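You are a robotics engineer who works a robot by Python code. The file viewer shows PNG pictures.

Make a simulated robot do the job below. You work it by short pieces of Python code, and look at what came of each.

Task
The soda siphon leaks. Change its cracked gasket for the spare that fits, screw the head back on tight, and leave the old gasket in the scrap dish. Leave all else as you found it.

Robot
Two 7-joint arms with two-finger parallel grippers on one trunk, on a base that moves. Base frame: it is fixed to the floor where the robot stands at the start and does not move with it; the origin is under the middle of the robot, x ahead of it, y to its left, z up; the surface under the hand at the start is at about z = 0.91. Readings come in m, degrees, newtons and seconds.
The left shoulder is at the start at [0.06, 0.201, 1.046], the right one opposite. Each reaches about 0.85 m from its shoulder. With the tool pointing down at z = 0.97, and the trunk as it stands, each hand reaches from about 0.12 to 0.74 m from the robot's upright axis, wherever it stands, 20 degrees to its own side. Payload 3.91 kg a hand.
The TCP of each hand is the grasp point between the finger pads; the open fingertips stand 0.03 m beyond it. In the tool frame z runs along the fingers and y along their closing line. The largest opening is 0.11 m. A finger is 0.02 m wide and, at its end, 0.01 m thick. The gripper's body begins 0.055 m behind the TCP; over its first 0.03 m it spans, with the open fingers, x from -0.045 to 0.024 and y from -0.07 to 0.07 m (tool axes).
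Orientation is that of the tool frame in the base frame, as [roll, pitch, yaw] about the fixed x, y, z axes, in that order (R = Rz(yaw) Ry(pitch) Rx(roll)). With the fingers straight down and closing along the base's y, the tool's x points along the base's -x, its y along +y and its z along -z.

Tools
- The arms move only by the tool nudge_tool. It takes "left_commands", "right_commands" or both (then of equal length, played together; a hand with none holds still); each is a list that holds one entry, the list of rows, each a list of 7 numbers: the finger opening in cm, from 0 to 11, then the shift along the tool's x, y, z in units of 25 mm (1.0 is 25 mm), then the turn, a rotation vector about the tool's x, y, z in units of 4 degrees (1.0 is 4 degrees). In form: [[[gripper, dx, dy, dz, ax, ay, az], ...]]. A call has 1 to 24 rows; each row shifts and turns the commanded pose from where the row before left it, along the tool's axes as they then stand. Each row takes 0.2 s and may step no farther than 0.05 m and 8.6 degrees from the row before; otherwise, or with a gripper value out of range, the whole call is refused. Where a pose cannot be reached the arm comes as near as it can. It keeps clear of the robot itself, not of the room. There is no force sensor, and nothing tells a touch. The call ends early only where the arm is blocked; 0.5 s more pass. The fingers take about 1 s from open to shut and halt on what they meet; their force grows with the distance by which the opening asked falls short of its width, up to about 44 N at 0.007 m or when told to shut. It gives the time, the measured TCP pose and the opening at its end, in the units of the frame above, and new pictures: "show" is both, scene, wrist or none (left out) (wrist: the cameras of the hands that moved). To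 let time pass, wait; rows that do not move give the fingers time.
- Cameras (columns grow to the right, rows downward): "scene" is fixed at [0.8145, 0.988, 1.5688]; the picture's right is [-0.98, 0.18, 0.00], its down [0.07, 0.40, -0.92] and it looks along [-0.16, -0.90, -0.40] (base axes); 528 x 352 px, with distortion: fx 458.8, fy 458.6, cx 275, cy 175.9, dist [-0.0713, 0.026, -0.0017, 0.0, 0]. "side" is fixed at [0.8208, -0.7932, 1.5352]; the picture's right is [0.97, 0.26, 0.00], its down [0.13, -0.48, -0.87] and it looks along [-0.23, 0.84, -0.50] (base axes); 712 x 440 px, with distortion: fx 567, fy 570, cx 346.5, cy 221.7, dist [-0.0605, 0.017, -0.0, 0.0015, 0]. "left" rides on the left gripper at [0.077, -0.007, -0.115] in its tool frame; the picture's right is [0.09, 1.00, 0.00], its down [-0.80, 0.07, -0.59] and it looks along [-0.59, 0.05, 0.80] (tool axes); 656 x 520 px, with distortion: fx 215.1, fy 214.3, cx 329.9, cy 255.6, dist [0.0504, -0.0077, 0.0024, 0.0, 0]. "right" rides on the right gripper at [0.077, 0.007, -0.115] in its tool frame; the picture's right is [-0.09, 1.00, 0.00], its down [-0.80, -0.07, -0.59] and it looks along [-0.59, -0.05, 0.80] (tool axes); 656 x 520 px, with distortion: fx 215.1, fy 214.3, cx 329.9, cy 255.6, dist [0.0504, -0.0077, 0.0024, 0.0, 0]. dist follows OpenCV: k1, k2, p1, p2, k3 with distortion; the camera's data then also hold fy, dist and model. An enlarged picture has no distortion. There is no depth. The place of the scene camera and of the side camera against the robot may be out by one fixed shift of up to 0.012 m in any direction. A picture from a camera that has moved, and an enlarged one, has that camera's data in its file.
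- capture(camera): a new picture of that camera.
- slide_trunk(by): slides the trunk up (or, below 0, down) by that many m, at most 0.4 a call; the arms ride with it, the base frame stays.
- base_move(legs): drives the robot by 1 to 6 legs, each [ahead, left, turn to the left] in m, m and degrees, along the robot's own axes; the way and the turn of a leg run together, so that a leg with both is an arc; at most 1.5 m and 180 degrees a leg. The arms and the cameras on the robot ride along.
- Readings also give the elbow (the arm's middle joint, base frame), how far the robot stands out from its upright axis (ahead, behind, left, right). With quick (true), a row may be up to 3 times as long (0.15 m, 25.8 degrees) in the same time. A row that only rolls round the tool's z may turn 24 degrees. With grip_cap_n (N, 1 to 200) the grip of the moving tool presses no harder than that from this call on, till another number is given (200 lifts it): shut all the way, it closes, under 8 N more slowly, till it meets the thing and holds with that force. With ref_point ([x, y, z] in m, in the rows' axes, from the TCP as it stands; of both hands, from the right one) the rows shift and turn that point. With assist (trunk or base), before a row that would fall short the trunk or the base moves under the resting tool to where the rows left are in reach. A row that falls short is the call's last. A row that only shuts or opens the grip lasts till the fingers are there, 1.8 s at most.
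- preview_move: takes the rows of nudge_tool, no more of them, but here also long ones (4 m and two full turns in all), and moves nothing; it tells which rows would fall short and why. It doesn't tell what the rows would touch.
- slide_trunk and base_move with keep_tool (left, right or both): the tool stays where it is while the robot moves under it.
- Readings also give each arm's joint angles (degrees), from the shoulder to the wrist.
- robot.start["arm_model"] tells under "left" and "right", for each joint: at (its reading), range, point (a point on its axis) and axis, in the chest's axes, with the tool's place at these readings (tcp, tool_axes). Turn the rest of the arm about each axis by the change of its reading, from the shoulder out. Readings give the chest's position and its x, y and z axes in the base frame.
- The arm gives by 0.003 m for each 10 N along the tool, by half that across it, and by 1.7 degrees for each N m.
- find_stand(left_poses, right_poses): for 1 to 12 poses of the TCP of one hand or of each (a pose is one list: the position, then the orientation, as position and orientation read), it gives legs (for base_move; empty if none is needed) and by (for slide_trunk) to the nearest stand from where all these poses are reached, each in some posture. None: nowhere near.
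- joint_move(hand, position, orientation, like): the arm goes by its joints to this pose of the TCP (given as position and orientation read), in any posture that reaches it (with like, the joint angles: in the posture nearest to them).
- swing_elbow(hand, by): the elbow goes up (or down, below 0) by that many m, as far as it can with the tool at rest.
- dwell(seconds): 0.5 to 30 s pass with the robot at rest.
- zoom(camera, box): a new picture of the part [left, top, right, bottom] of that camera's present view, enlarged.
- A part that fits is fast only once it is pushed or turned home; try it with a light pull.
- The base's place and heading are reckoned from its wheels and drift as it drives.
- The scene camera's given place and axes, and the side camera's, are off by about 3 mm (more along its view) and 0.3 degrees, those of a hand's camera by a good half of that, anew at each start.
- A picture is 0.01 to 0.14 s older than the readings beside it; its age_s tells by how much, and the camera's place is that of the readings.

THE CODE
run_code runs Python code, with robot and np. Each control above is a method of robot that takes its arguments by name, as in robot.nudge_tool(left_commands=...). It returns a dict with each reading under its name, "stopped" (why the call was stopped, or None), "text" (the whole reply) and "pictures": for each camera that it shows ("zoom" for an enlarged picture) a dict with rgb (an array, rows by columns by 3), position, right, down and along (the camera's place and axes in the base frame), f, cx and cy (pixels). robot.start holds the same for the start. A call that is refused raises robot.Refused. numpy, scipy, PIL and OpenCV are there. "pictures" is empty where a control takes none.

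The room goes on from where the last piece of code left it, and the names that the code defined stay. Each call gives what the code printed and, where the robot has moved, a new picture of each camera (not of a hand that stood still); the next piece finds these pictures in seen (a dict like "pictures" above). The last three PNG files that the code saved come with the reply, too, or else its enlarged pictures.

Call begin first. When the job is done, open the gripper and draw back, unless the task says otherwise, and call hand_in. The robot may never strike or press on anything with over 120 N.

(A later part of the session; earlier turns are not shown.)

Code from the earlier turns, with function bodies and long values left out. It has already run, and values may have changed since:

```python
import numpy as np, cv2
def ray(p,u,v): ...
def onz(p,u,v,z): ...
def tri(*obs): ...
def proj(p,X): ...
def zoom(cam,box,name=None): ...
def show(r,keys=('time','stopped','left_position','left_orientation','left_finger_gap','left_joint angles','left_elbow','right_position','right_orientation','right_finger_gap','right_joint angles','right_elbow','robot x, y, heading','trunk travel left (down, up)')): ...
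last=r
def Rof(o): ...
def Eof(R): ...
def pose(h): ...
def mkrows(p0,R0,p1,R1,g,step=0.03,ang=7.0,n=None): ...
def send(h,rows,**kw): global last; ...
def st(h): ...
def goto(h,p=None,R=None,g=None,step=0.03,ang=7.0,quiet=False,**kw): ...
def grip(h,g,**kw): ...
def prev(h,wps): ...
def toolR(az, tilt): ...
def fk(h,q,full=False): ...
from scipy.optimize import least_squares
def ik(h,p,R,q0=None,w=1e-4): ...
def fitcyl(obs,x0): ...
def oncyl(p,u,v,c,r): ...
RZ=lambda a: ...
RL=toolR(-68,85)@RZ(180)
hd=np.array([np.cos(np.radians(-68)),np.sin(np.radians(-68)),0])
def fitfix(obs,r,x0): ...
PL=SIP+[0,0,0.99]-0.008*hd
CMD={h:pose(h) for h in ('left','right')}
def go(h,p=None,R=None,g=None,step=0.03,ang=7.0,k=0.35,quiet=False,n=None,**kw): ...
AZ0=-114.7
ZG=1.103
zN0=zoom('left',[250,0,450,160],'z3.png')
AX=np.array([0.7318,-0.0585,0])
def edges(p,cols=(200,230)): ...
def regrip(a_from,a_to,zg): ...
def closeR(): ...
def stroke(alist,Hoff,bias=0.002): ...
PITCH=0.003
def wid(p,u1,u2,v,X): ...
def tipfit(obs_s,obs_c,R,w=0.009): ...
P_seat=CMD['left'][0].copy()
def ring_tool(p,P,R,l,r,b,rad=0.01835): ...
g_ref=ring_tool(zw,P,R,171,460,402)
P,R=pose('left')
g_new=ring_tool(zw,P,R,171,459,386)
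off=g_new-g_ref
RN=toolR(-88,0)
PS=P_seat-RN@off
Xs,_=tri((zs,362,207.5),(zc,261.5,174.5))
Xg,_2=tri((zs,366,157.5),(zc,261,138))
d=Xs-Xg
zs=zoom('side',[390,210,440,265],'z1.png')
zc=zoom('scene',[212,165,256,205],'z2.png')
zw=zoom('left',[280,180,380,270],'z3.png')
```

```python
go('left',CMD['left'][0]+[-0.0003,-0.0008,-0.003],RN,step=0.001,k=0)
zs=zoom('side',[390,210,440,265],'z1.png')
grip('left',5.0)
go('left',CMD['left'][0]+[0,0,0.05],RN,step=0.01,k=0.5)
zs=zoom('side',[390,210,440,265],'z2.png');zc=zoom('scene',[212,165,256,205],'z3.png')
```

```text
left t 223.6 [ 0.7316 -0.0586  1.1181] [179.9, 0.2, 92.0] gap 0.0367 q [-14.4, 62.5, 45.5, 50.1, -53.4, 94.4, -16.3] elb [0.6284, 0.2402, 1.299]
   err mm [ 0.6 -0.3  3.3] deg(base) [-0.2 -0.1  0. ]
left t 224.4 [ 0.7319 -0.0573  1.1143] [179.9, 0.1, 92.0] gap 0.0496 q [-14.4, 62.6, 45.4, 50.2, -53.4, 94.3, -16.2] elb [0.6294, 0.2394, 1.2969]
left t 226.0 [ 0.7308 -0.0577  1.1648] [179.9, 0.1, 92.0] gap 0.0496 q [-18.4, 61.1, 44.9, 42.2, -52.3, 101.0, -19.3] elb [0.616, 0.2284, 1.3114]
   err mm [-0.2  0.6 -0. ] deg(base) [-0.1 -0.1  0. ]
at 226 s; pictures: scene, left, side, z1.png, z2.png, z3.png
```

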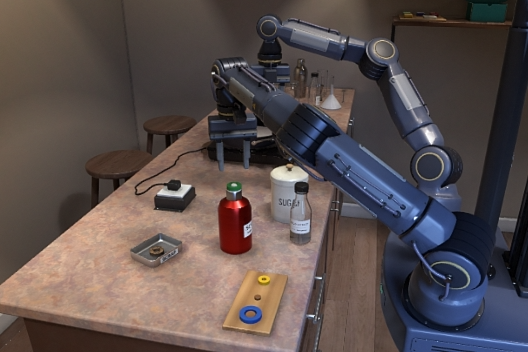

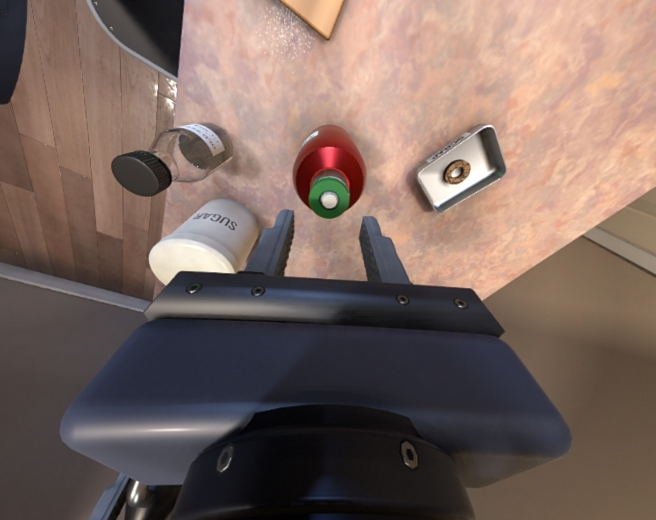

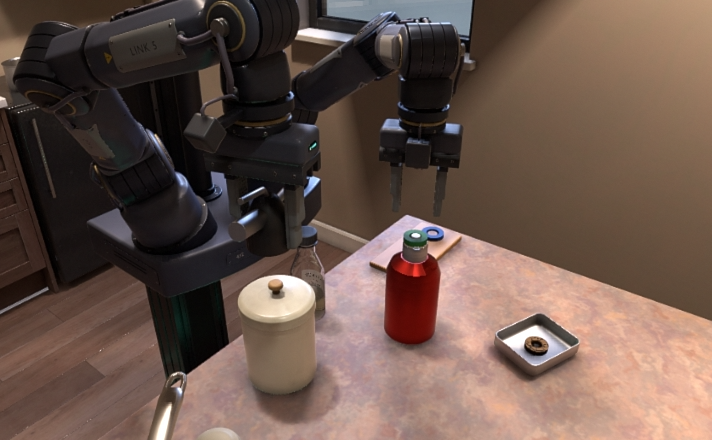

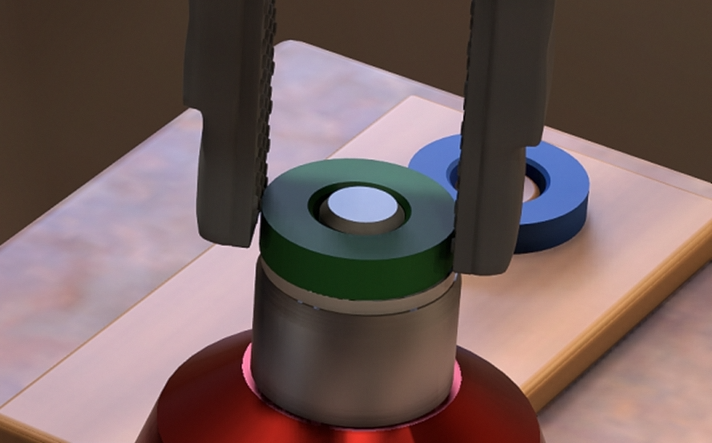

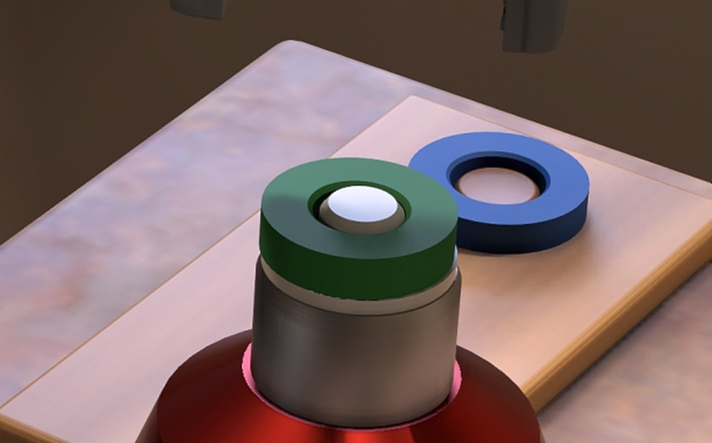

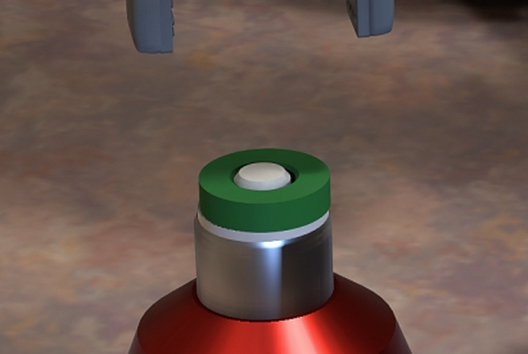

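```python
zoom('left',[415,125,505,215],'z1.png')
go('left',[0.70,0.05,1.18],toolR(-10,0),ang=8.4,g=11,quiet=True)
go('left',[0.67,0.12,1.18],toolR(60,0),ang=8.4)
prev('left',[([0.67,0.12,1.18],toolR(-72,30)@RZ(180)),([0.68,0.12,1.13],toolR(-72,65)@RZ(180)),(PL-0.12*hd+[0,0,0.03],RL),(PL,RL)])
```

```text
left t 230.7 [0.6702 0.1187 1.1799] [-179.9, 0.1, -119.9] gap 0.1096 q [-8.7, 23.4, 25.7, 88.7, -26.9, 82.6, 123.0] elb [0.5286, 0.398, 1.4276]
   err mm [ 0.2 -1.3 -0.1] deg(base) [ 0.  -0.1  0.1]
every row is in reach
at 231 s; pictures: scene, left, side, z1.png
```

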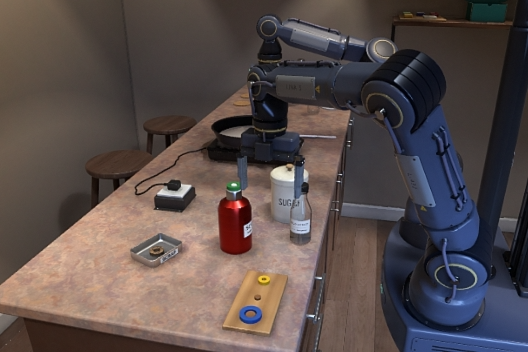

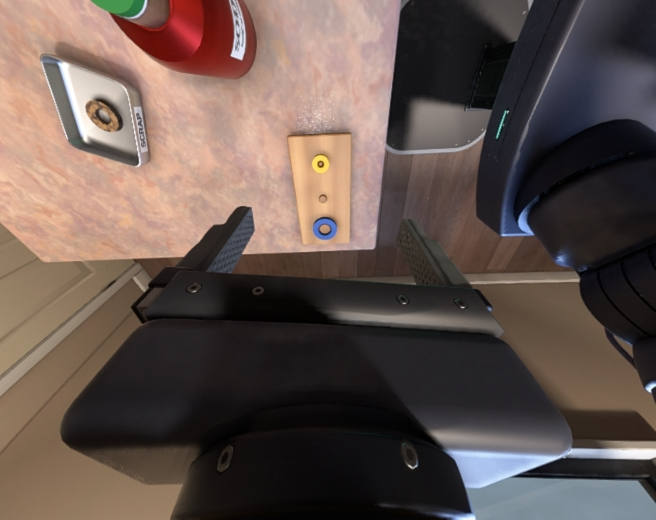

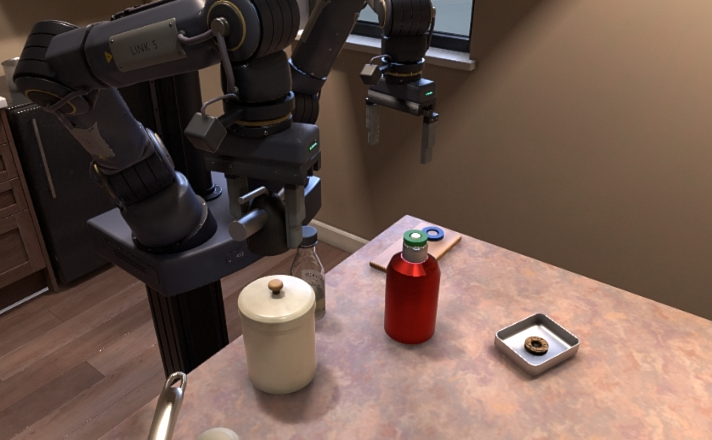

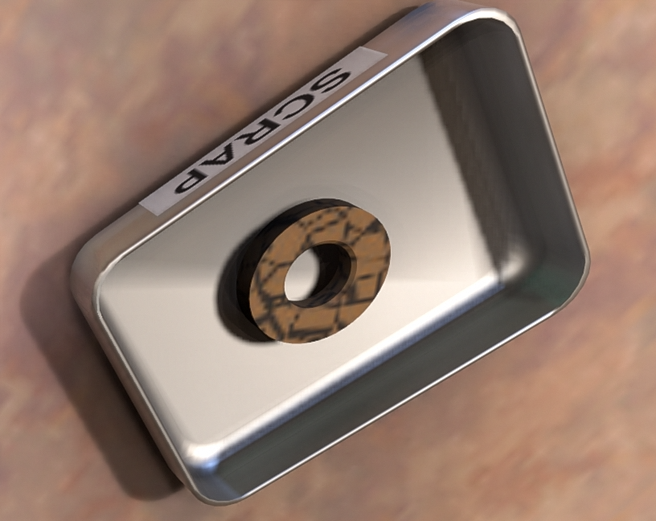

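```python
go('left',[0.67,0.12,1.18],toolR(-72,30)@RZ(180),step=0.025,ang=6)
go('left',[0.68,0.12,1.13],toolR(-72,65)@RZ(180),step=0.025,ang=5)
go('left',PL-0.12*hd+[0,0,0.03],RL,step=0.02,ang=5)
```

```text
left t 233.7 [0.6691 0.1209 1.1784] [179.8, -30.0, -72.0] gap 0.1096 q [-1.6, 7.3, 20.1, 108.0, -8.3, 46.4, 153.3] elb [0.4546, 0.4577, 1.444]
   err mm [-0.9  0.9 -1.6] deg(base) [-0.1  0.2 -0.1]
left t 235.8 [0.6798 0.1197 1.1286] [179.6, -64.8, -71.1] gap 0.1096 q [36.7, 12.1, 40.5, 130.0, 93.3, 21.8, 38.6] elb [0.4824, 0.4846, 1.4233]
   err mm [-0.2 -0.3 -1.4] deg(base) [0.1 0.2 0.5]
left t 238.1 [0.6842 0.0592 1.0211] [178.1, -85.1, -65.9] gap 0.1096 q [23.6, 51.9, 23.2, 129.4, 134.5, 57.0, -27.1] elb [0.6611, 0.4331, 1.282]
   err mm [-0.8  0.9  1.1] deg(base) [-0.2  0.1  0.2]
at 238 s; pictures: scene, left, side
```

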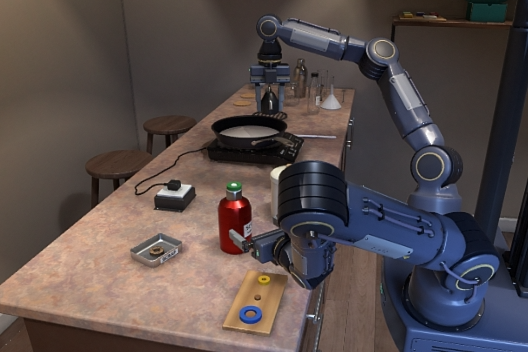

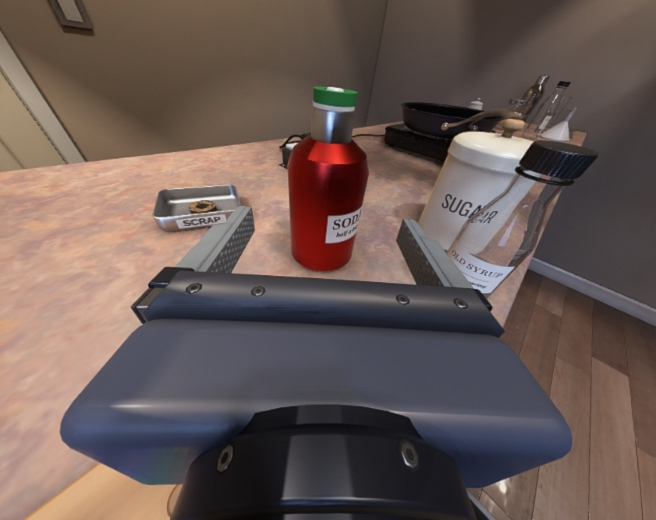

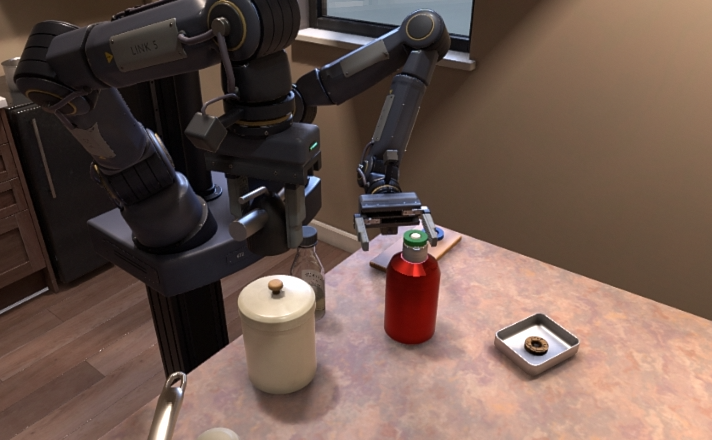

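```python
PL2=PL+[0,0.0008,0]
go('left',PL2-0.06*hd,RL,step=0.015,quiet=True)
go('left',PL2,RL,step=0.012)
grip('left',9.2);grip('left',0,grip_cap_n=15);grip('left',0,grip_cap_n=200)
go('right',[0.70,-0.13,1.2],toolR(AZ0+200,0),step=0.025,quiet=True,grip_cap_n=200)
go('right',AX+[0,0,1.17],toolR(AZ0+195,0),step=0.02)
go('right',AX+[0,0,1.142],toolR(AZ0+195,0),step=0.008)
zl=zoom('left',[250,0,450,160],'z1.png');zs=zoom('side',[380,190,450,280],'z2.png');zc=zoom('scene',[210,160,260,215],'z3.png')
```

```text
left t 241.2 [ 0.7301 -0.052   0.9914] [177.7, -85.0, -65.8] gap 0.1096 q [11.6, 65.3, 24.9, 108.2, 142.2, 50.1, -27.9] elb [0.6873, 0.3495, 1.2375]
   err mm [0.2 0.2 1.4] deg(base) [-0.1  0.2 -0.1]
left t 243.0 [ 0.7299 -0.0519  0.9911] [-177.3, -84.9, -70.7] gap 0.0917 q [11.4, 65.2, 24.7, 108.3, 142.4, 50.1, -28.3] elb [0.688, 0.3507, 1.239]
left t 244.0 [ 0.7296 -0.0526  0.9912] [-178.0, -84.7, -70.0] gap 0.0854 q [11.2, 65.1, 24.7, 108.3, 142.7, 50.0, -28.3] elb [0.6868, 0.3484, 1.2406]
left t 244.5 [ 0.7296 -0.0526  0.9912] [-178.0, -84.7, -69.9] gap 0.0857 q [11.2, 65.1, 24.7, 108.3, 142.7, 50.0, -28.3] elb [0.6868, 0.3484, 1.2406]
right t 248.1 [ 0.7322 -0.0579  1.1709] [179.9, -0.1, -99.8] gap 0.0518 q [-5.2, 51.1, 45.5, 55.2, -49.1, 98.1, -62.4] elb [0.4393, -0.1511, 1.3329]
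   err mm [0.4 0.6 0.9] deg(base) [-0.1  0.1 -0.1]
right t 249.3 [ 0.7321 -0.0592  1.1421] [179.9, 0.0, -99.8] gap 0.0518 q [-3.1, 51.7, 44.8, 59.7, -49.2, 93.7, -61.2] elb [0.4352, -0.1569, 1.3303]
   err mm [ 0.3 -0.7  0.1] deg(base) [ 0.   0.1 -0.1]
at 249 s; pictures: scene, right, left, side, z1.png, z2.png, z3.png
```

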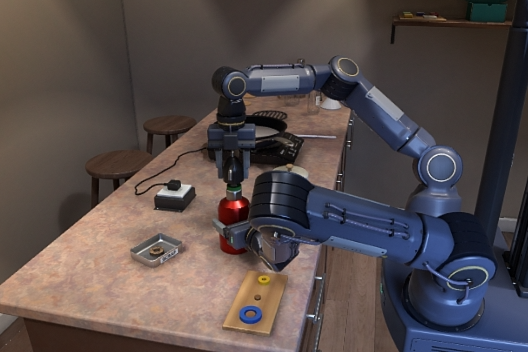

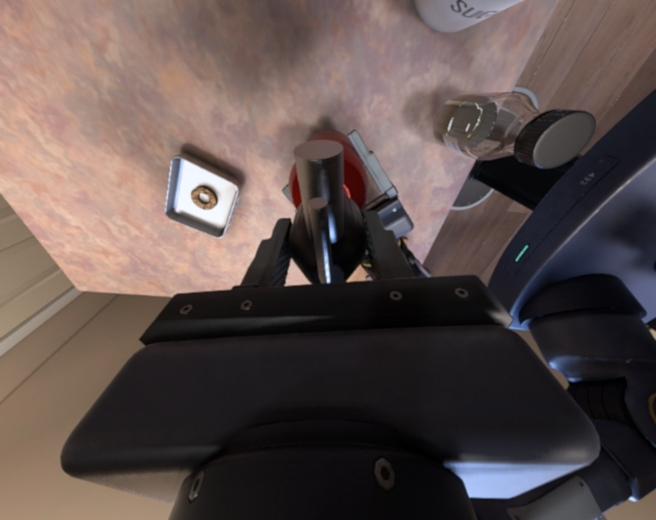

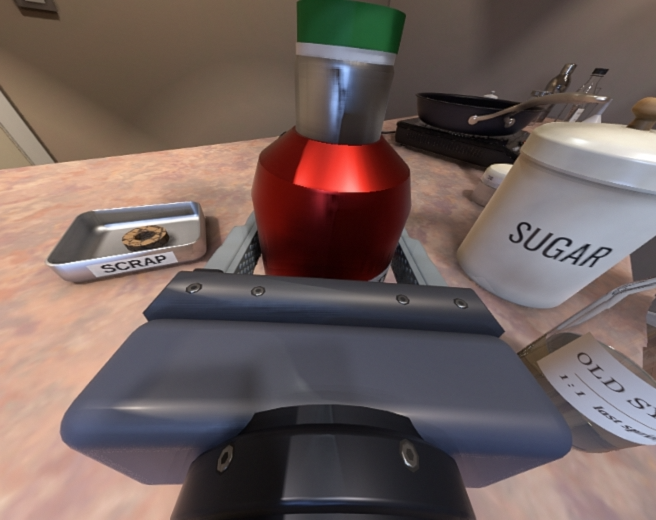

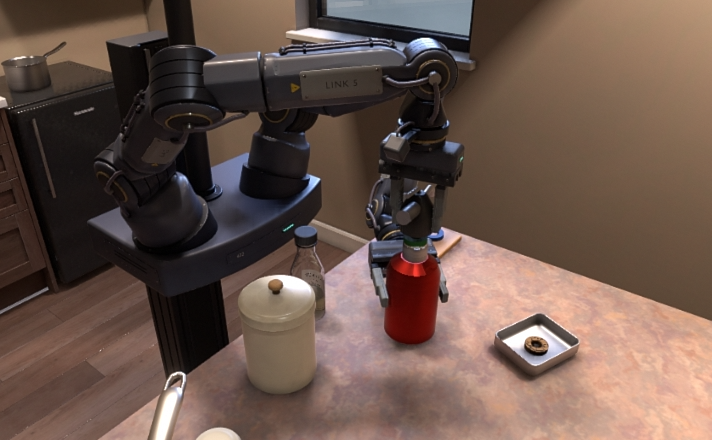

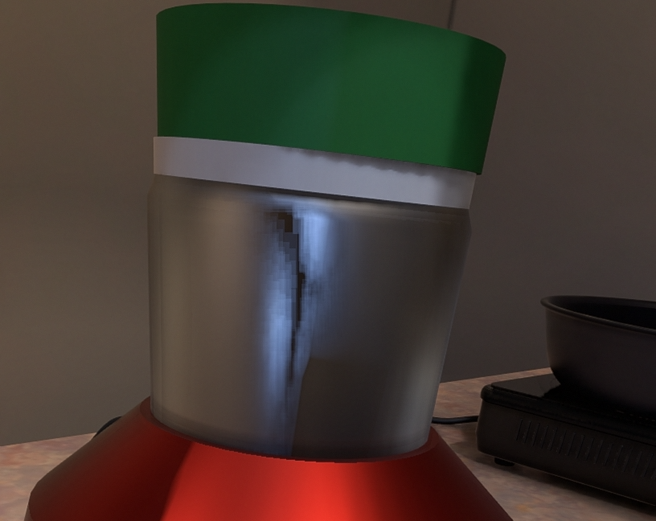

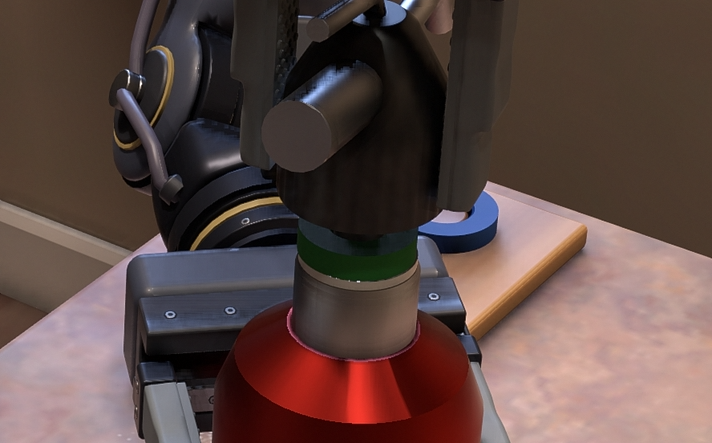

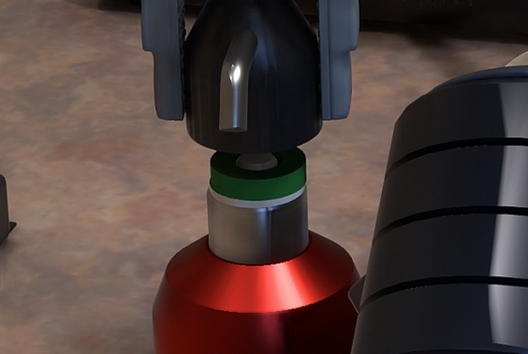

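```python
def circ(obs,r0,x0):
    th=np.linspace(0,2*np.pi,1440)
    def f(x):
        pts=x[:3]+x[3]*np.stack([np.cos(th),np.sin(th),0*th],1);out=[]
        for p,l,r,b in obs:
            uv=proj(p,pts);out+=[uv[:,0].min()-l,uv[:,0].max()-r,uv[:,1].max()-b]
        return out
    s=least_squares(f,np.r_[x0,r0],x_scale=0.001);return s.x,np.round(s.fun,1)
print('head',circ([(zs,277,441,235),(zc,186,321,151)],0.026,[0.73,-0.055,1.1]))
print('neck bottom',circ([(zs,293,417,360),(zc,209,308,265)],0.019,[0.73,-0.055,1.05]))
print('flange',circ([(zs,298,417,290),(zc,210,306,207)],0.018,[0.73,-0.055,1.07]))
go('right',CMD['right'][0]+[0,0,-0.007],step=0.003,k=0)
zl=zoom('left',[250,0,450,160],'z1.png');zs=zoom('side',[390,210,440,265],'z2.png');zc=zoom('scene',[212,165,256,205],'z3.png')
```

```text
head (array([ 0.7293, -0.0579,  1.0993,  0.0253]), array([-0.7,  2.3,  0.3,  3. , -0.9, -0.3]))
neck bottom (array([ 0.7303, -0.055 ,  1.049 ,  0.0194]), array([-0.7, -0.6, -0.4, -0.8, -0.8,  0.4]))
flange (array([ 0.7295, -0.0546,  1.0737,  0.0185]), array([-0.9, -0.1, -0.3, -0.2, -1.1,  0.3]))
right t 250.3 [ 0.7315 -0.0588  1.1347] [179.9, 0.0, -99.8] gap 0.0518 q [-2.7, 51.9, 44.6, 60.6, -49.3, 92.8, -60.9] elb [0.4355, -0.1612, 1.3278]
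   err mm [-0.4 -0.1 -0.3] deg(base) [ 0.   0.1 -0.1]
at 250 s; pictures: scene, right, side, z1.png, z2.png, z3.png
```

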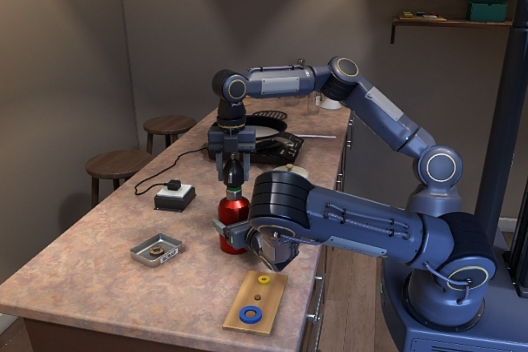

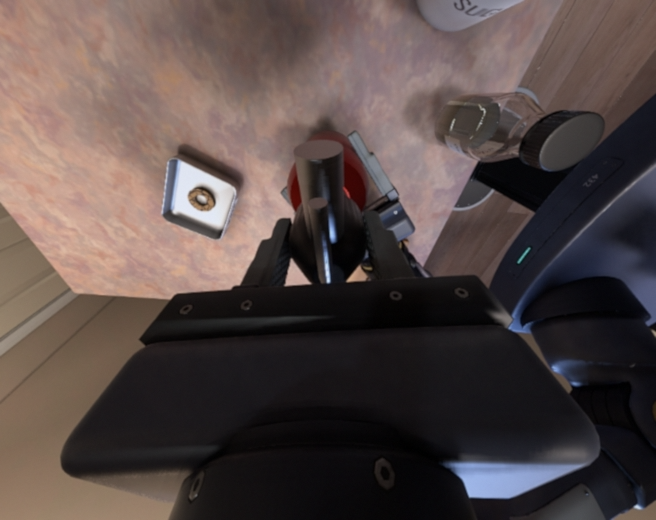

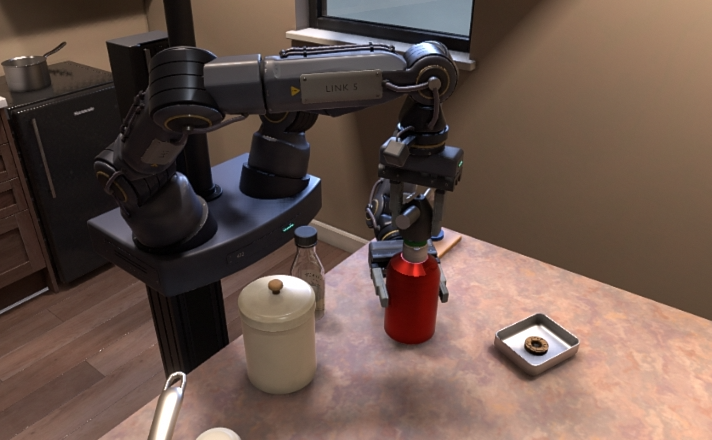

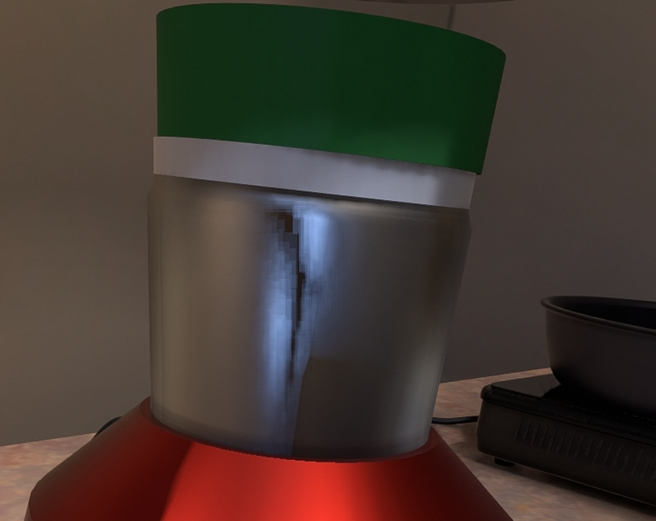

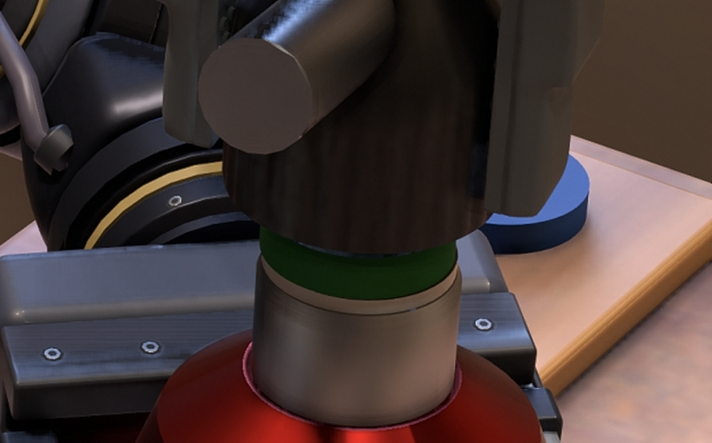

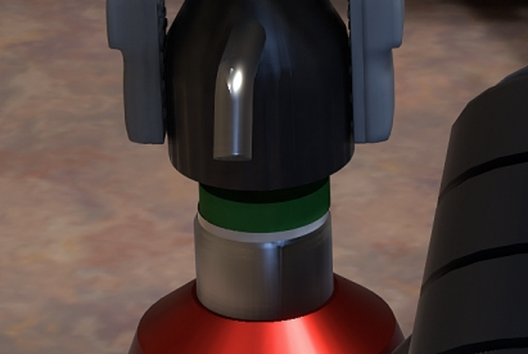

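```python
def circ2(obs,r0,x0):
    th=np.linspace(0,2*np.pi,1440)
    def f(x):
        pts=x[:3]+r0*np.stack([np.cos(th),np.sin(th),0*th],1);out=[]
        for p,l,r,b in obs:
            uv=proj(p,pts)
            if l is not None: out.append(uv[:,0].min()-l)
            if r is not None: out.append(uv[:,0].max()-r)
            out.append(uv[:,1].max()-b)
        return out
    s=least_squares(f,np.array(x0),x_scale=0.001);return s.x,np.round(s.fun,1)
Hc,res=circ2([(zs,224,None,255),(zc,168,354,190)],0.026,[0.73,-0.055,1.09]);print(Hc,res)
Fc,res=circ2([(zs,260,457,315),(zc,197,329,242)],0.0185,[0.73,-0.055,1.07]);print(Fc,res)
d=Fc-Hc
go('right',CMD['right'][0]+[d[0],d[1],-0.002],step=0.002,k=0)
zl=zoom('left',[250,0,450,160],'z1.png');zs=zoom('side',[390,210,440,265],'z2.png');zc=zoom('scene',[212,165,256,205],'z3.png')
```

```text
[ 0.7296 -0.0562  1.0922] [-0.5 -0.2  0.3 -1.1  0.2]
[ 0.7297 -0.0547  1.0734] [ 0.6 -0.3  0.1  0.9 -0.5 -0.1]
right t 251.0 [ 0.7304 -0.0581  1.135 ] [179.9, 0.0, -99.8] gap 0.0518 q [-2.7, 51.9, 44.6, 61.0, -49.2, 92.5, -60.7] elb [0.4355, -0.1612, 1.3278]
   err mm [-1.6 -0.8  2. ] deg(base) [ 0.   0.1 -0.1]
at 251 s; pictures: scene, side, z1.png, z2.png, z3.png
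```

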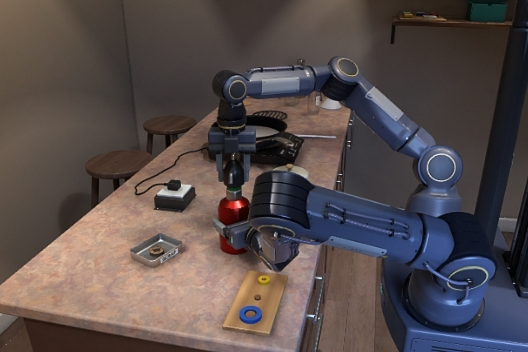

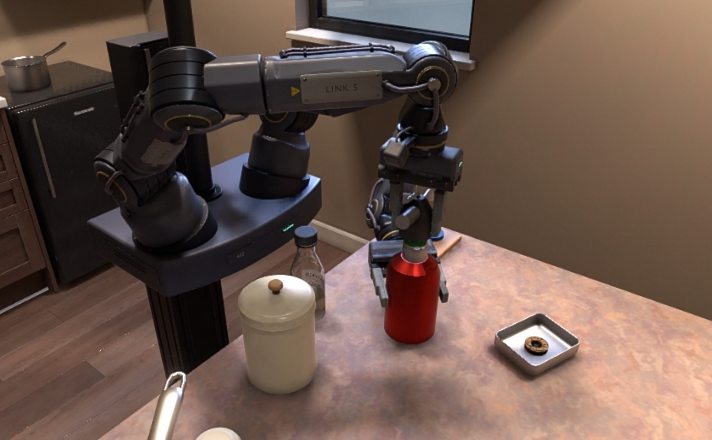

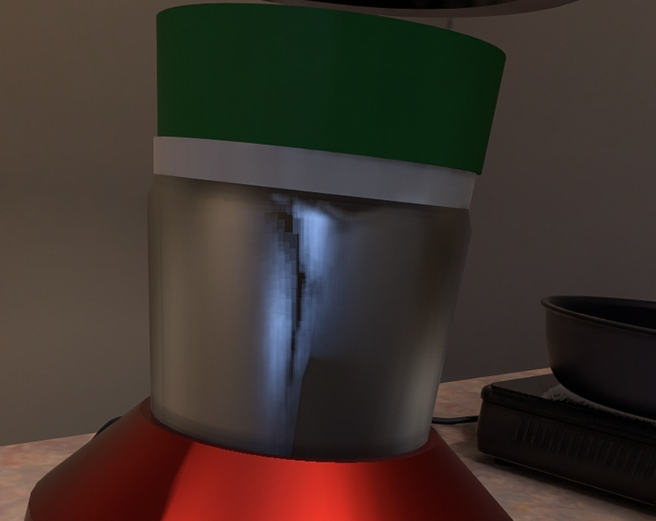

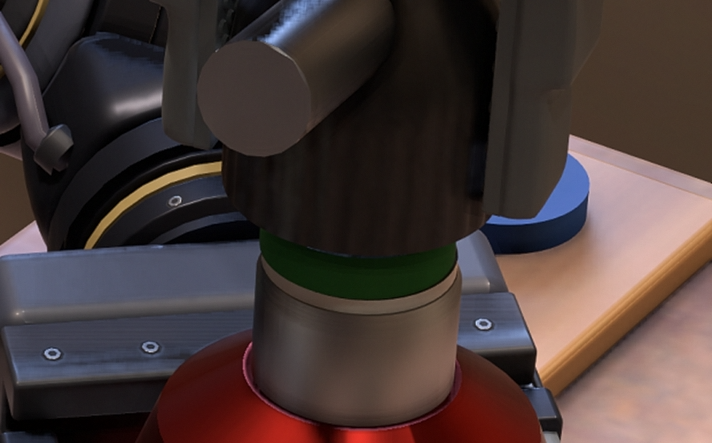

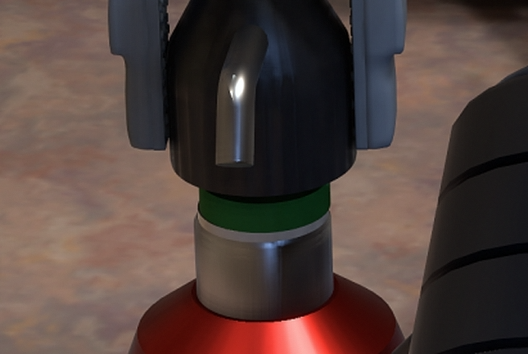

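```python
AX=np.r_[CMD['right'][0][:2],0];print(AX)
go('right',AX+[0,0,1.124],step=0.002,k=0)
zoom('left',[250,0,450,160],'z1.png')
go('right',AX+[0,0,1.116],step=0.002,k=0)
zl=zoom('left',[250,0,450,160],'z2.png');zs=zoom('side',[390,210,440,265],'z3.png');st('left')
```

```text
[ 0.732  -0.0573  0.    ]
right t 252.5 [ 0.7304 -0.0568  1.1237] [179.9, 0.0, -99.8] gap 0.0518 q [-2.3, 52.2, 44.3, 62.1, -49.4, 91.2, -60.2] elb [0.4372, -0.1624, 1.3201]
   err mm [-1.6  0.5 -0.3] deg(base) [ 0.   0.1 -0.1]
right t 253.8 [ 0.7324 -0.0574  1.118 ] [179.9, 0.0, -99.8] gap 0.0518 q [-1.8, 52.5, 44.0, 63.1, -49.5, 90.0, -60.0] elb [0.4356, -0.1629, 1.3228]
   err mm [ 0.4 -0.1  2. ] deg(base) [ 0.   0.1 -0.1]
left t 253.8 [ 0.7297 -0.0524  0.9913] [-178.2, -84.7, -69.7] gap 0.0857 q [11.2, 65.1, 24.7, 108.3, 142.7, 50.0, -28.4] elb [0.6868, 0.3484, 1.2406]
at 254 s; pictures: scene, right, side, z1.png, z2.png, z3.png
```

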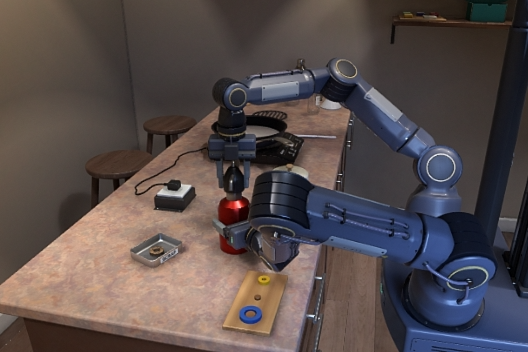

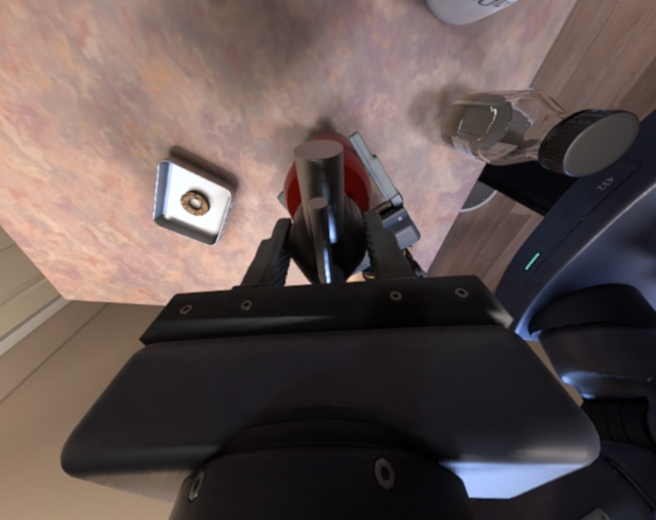

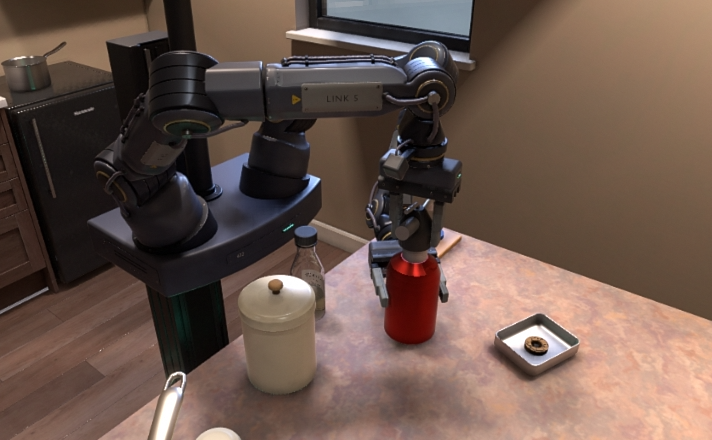

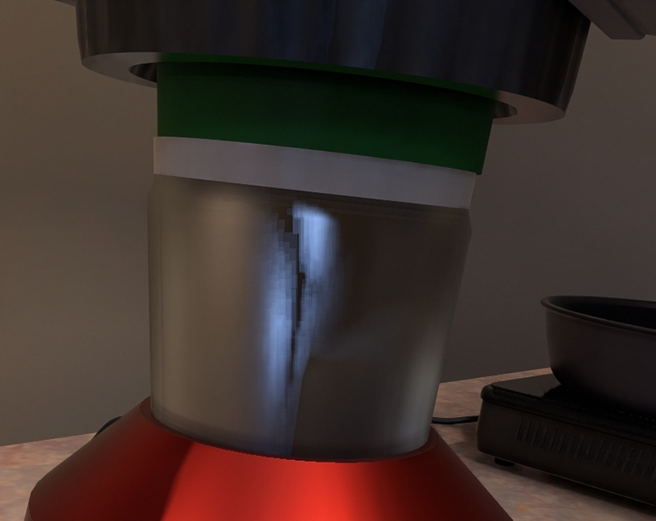

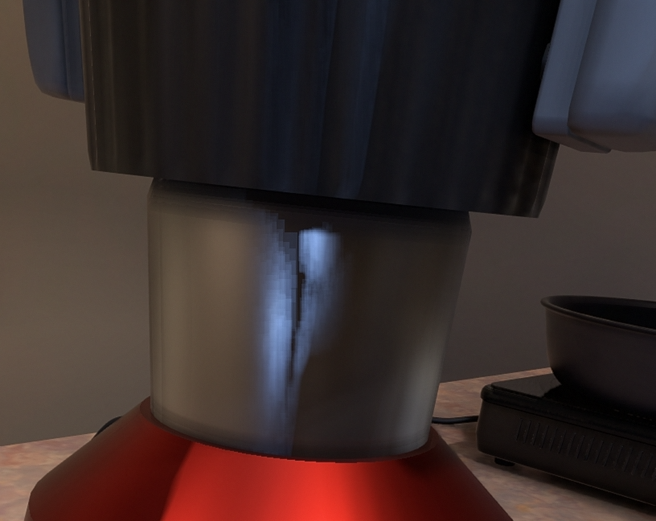

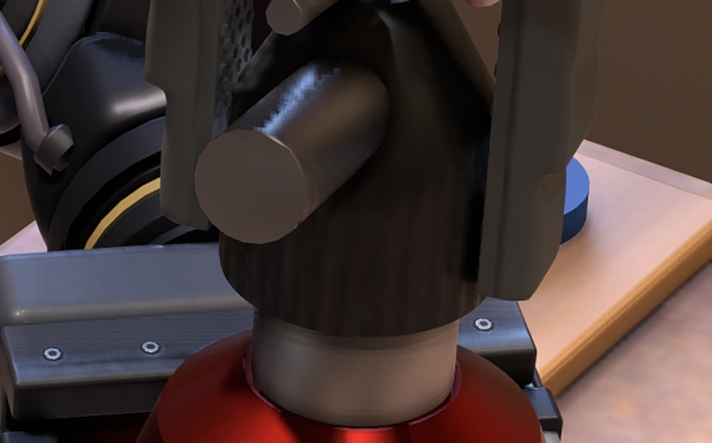

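```python
def neckgap(z):
    # head's lower edge and neck's lower edge, in the zoomed left picture
    im=z['rgb'].astype(float)[:,165:185].mean(1);g=im[:,1];red=im[:,0]-im[:,1]
    b=int(np.argmax(red>25));w=im[:,0]-im[:,2]
    s=cv2.GaussianBlur(g[:,None],(1,3),0)[:,0]
    a=120+int(np.argmax(np.gradient(s)[120:b-25]));return a,b,b-a
print('start ref',neckgap(zN0))
go('right',AX+[0,0,1.1105],step=0.0015,k=0)
z=zoom('left',[250,0,450,160],'z1.png');print(neckgap(z))
for a in (180,165,150,120):
    go('right',AX+[0,0,1.1105-0.003*(195-a)/360],toolR(AZ0+a,0),ang=5,k=0.05,quiet=True)
    z=zoom('left',[250,0,450,160],'z2.png');print(a,neckgap(z),last['right_position'],last['right_orientation'],last['right_finger_gap'])
```

```text
start ref (316, 416, 100)
right t 254.8 [ 0.7317 -0.0582  1.1124] [-179.8, 0.1, -99.7] gap 0.0518 q [-1.5, 52.5, 44.0, 63.9, -49.6, 89.2, -59.8] elb [0.4348, -0.1663, 1.3213]
   err mm [-0.3 -0.9  1.9] deg(base) [ 0.1 -0.2  0. ]
(240, 432, 192)
180 (230, 433, 203) [0.7317, -0.058, 1.1122] [-179.8, 0.1, -114.8] 0.0518
165 (231, 432, 201) [0.7317, -0.0583, 1.112] [-180.0, 0.2, -129.4] 0.0518
150 (233, 432, 199) [0.7312, -0.0579, 1.112] [-179.9, 0.2, -144.5] 0.0518
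120 (236, 433, 197) [0.7312, -0.0565, 1.1101] [-180.0, 0.1, -174.9] 0.0518
at 260 s; pictures: scene, right, side, z1.png, z2.png
```

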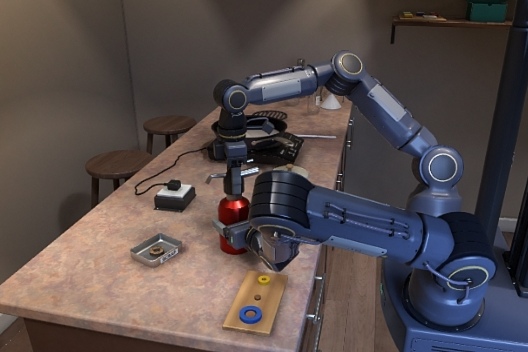

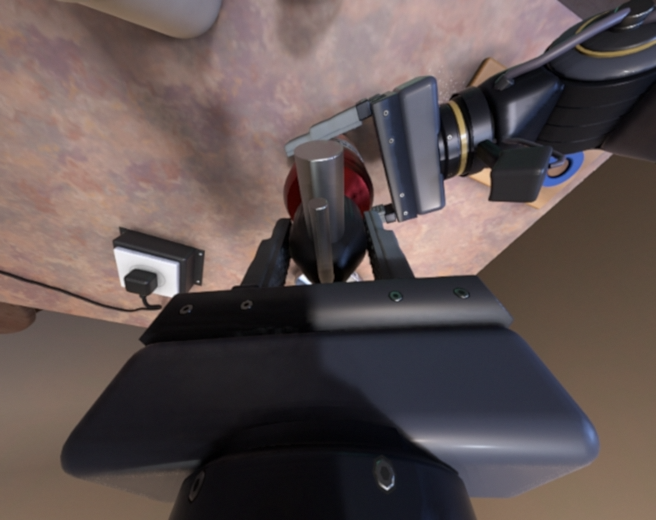

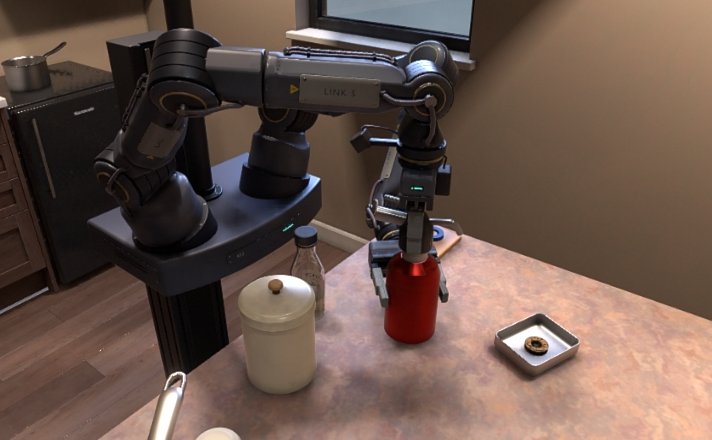

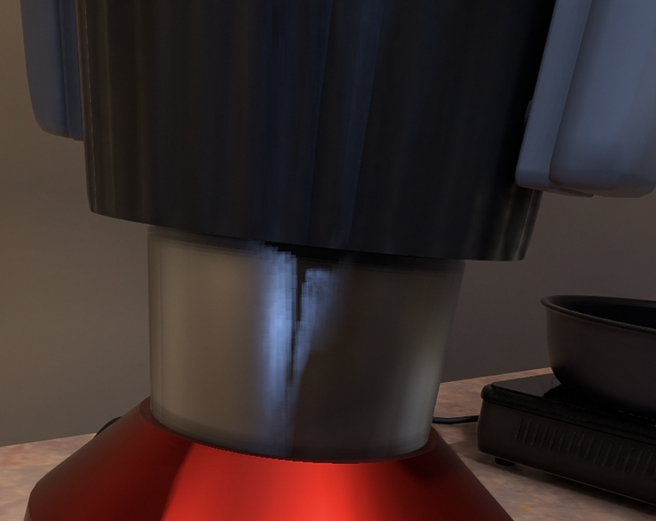

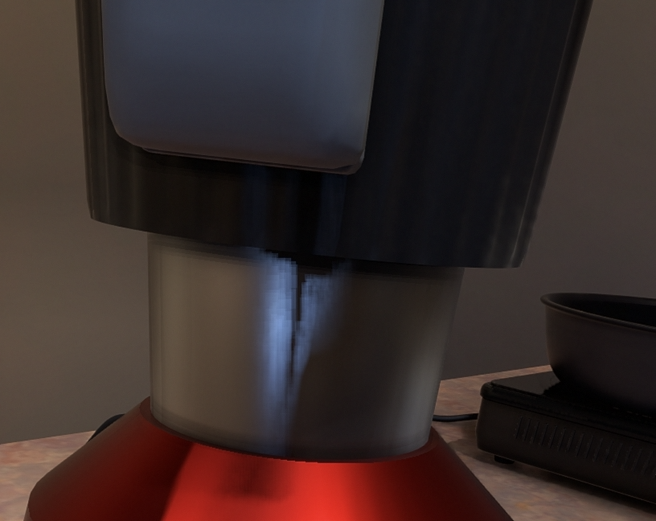

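```python
for a in (80,40,0,-25):
    go('right',AX+[0,0,1.1105-0.003*(195-a)/360],toolR(AZ0+a,0),ang=7,k=0.05,quiet=True)
    z=zoom('left',[250,0,450,160],'z2.png');print(a,neckgap(z),last['right_position'],last['right_orientation'],last['right_finger_gap'],last['right_joint angles'][6])
p0=CMD['right'][0].copy()
go('right',p0+[0,0,0.0045],k=0)
z=zoom('left',[250,0,450,160],'z3.png');print(neckgap(z))
go('right',p0+[0,0,0.001],k=0)
```

```text
80 (240, 432, 192) [0.7315, -0.0561, 1.1097] [-180.0, 0.0, 145.2] 0.0518 49.4
40 (244, 433, 189) [0.7322, -0.0561, 1.1104] [-179.9, 0.0, 105.4] 0.0518 86.1
0 (248, 432, 184) [0.7323, -0.0554, 1.1111] [179.9, 0.0, 65.3] 0.0518 123.4
-25 (251, 432, 181) [0.7327, -0.0556, 1.1109] [180.0, 0.0, 40.4] 0.0518 146.8
right t 266.1 [ 0.7325 -0.0559  1.111 ] [180.0, -0.1, 40.4] gap 0.0518 q [-19.8, 46.3, 5.8, 63.5, -22.8, 79.6, 146.8] elb [0.4217, -0.0907, 1.3718]
   err mm [ 0.4  1.3 -2.3] deg(base) [ 0.1 -0.1  0.1]
(251, 433, 182)
right t 266.6 [ 0.7322 -0.0555  1.111 ] [179.9, -0.1, 40.4] gap 0.0518 q [-19.9, 46.3, 5.8, 63.7, -22.9, 79.4, 146.9] elb [0.4239, -0.0945, 1.3722]
   err mm [0.1 1.7 1.2] deg(base) [-0.  -0.1  0.1]
at 267 s; pictures: scene, right, side, z2.png, z3.png
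```

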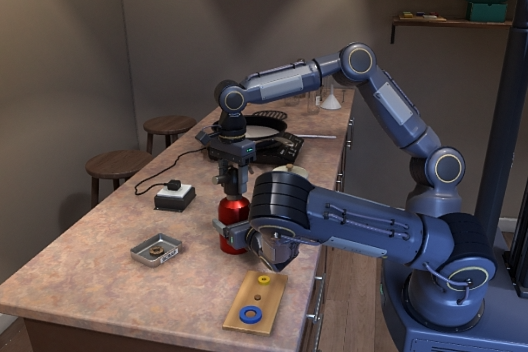

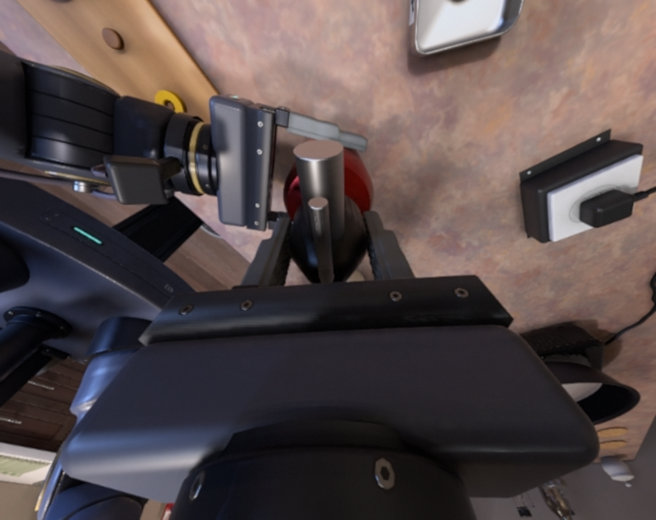

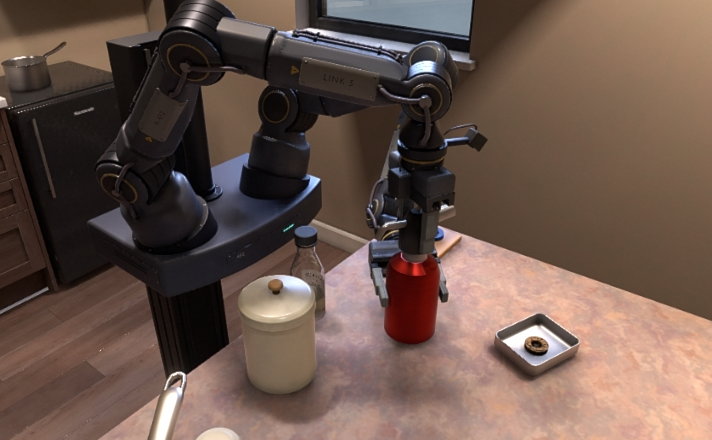

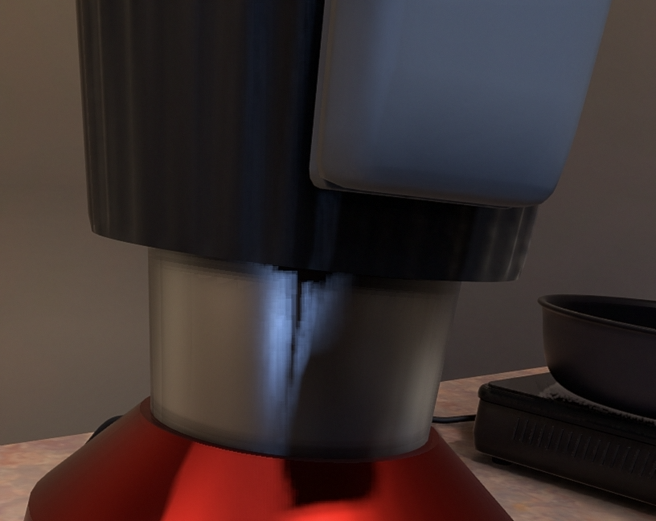

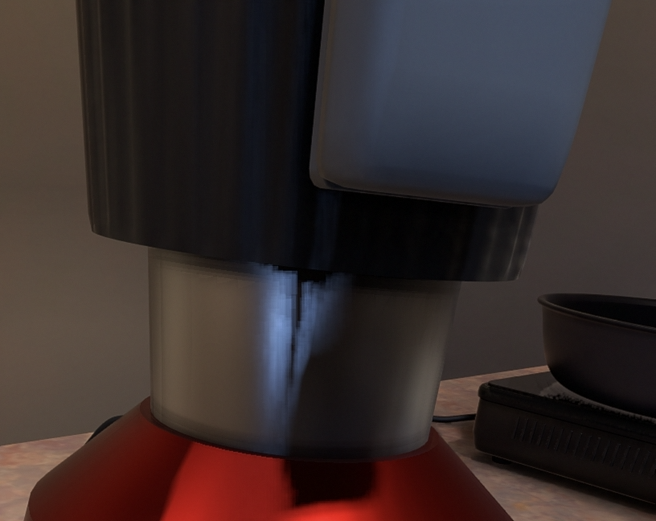

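```python
AX=np.array([0.7319,-0.0575,0])
def screw_stroke(H0,alist=(110,65,20,-25),a0=155,afrom=-25):
    regrip(afrom,a0,ZG+PITCH*H0/360)
    closeR()
    for a in alist:
        H=H0-(a0-a)
        go('right',AX+[0,0,ZG+PITCH*H/360-0.0005],toolR(AZ0+a,0),ang=7,k=0.1,quiet=True)
        z=zoom('left',[250,0,450,160],'z2.png');print(a,H,neckgap(z),last['right_position'],last['right_orientation'],last['right_finger_gap'],last['right_joint angles'][6])
        if last['stopped']: return False
    return True
ok=screw_stroke(871)
if ok: ok=screw_stroke(691)
st('left')
```

```text
right t 267.5 [ 0.731  -0.0577  1.1082] [-179.8, 0.2, 40.4] gap 0.0795 q [-19.7, 46.5, 5.7, 63.8, -22.8, 79.6, 146.8] elb [0.4252, -0.096, 1.3706]
right t 276.1 [ 0.7314 -0.0571  1.1091] [179.9, -0.2, -139.8] gap 0.0795 q [-5.6, 50.4, 34.6, 63.5, -43.0, 86.2, -22.6] elb [0.4307, -0.1481, 1.3391]
   err mm [-0.5  0.4 -1.2] deg(base) [-0.1  0.2 -0.1]
right t 276.8 [ 0.7315 -0.0575  1.1093] [179.8, -0.2, -139.8] gap 0.0576 q [-5.6, 50.5, 34.6, 63.4, -43.0, 86.3, -22.7] elb [0.4307, -0.1481, 1.3391]
right t 277.6 [ 0.7314 -0.0567  1.1096] [179.9, 0.1, -139.8] gap 0.052 q [-5.6, 50.3, 34.6, 63.6, -42.9, 86.0, -22.6] elb [0.4293, -0.1485, 1.3395]
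right t 278.1 [ 0.7317 -0.057   1.1096] [179.8, 0.1, -139.8] gap 0.0515 q [-5.5, 50.4, 34.6, 63.4, -42.9, 86.2, -22.7] elb [0.4324, -0.1495, 1.3396]
110 826 (255, 432, 177) [0.7313, -0.0566, 1.1092] [179.8, 0.2, 175.4] 0.0516 19.5
65 781 (259, 431, 172) [0.7321, -0.0562, 1.1098] [179.8, 0.2, 130.5] 0.0516 61.9
20 736 (264, 431, 167) [0.7326, -0.0561, 1.1095] [179.7, 0.2, 85.3] 0.0516 103.5
-25 691 (269, 431, 162) [0.7325, -0.0558, 1.109] [179.8, 0.0, 40.4] 0.0516 145.2
right t 285.8 [ 0.7303 -0.0585  1.1075] [-179.9, -0.1, 40.3] gap 0.0795 q [-21.8, 46.4, 1.3, 63.9, -19.8, 78.4, 145.1] elb [0.4246, -0.0853, 1.378]
right t 294.4 [ 0.7307 -0.0578  1.1079] [179.8, 0.1, -139.9] gap 0.0795 q [-6.9, 49.5, 31.3, 63.9, -40.5, 84.9, -23.7] elb [0.4291, -0.143, 1.3396]
   err mm [-1.2 -0.3 -0.9] deg(base) [ 0.2  0.1 -0.2]
right t 295.2 [ 0.7319 -0.0564  1.1081] [-179.9, -0.3, -139.8] gap 0.0578 q [-7.3, 49.7, 31.1, 63.6, -40.8, 85.2, -23.5] elb [0.4333, -0.1433, 1.3402]
right t 296.2 [ 0.7319 -0.0568  1.1085] [-179.9, -0.3, -139.8] gap 0.0518 q [-7.2, 49.6, 31.1, 63.7, -40.7, 85.2, -23.6] elb [0.4321, -0.1444, 1.3399]
right t 296.7 [ 0.7321 -0.0569  1.1084] [180.0, -0.3, -139.8] gap 0.0514 q [-7.3, 49.7, 31.1, 63.5, -40.7, 85.3, -23.7] elb [0.4337, -0.1436, 1.3381]
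110 646 (273, 431, 158) [0.7318, -0.0561, 1.1081] [180.0, -0.1, 175.0] 0.0514 18.8
65 601 (278, 431, 153) [0.7327, -0.0551, 1.1087] [-180.0, -0.2, 130.2] 0.0514 60.1
20 556 (282, 431, 149) [0.733, -0.0551, 1.1083] [-179.9, -0.2, 85.7] 0.0514 101.8
-25 511 (286, 431, 145) [0.734, -0.0572, 1.1078] [-179.9, -0.1, 40.3] 0.0514 143.8
left t 303.9 [ 0.732  -0.052   0.9916] [-177.3, -84.9, -70.9] gap 0.0857 q [11.3, 65.2, 24.7, 108.1, 142.3, 49.9, -28.2] elb [0.6903, 0.3462, 1.2363]
at 304 s; pictures: scene, right, side, z2.png
```

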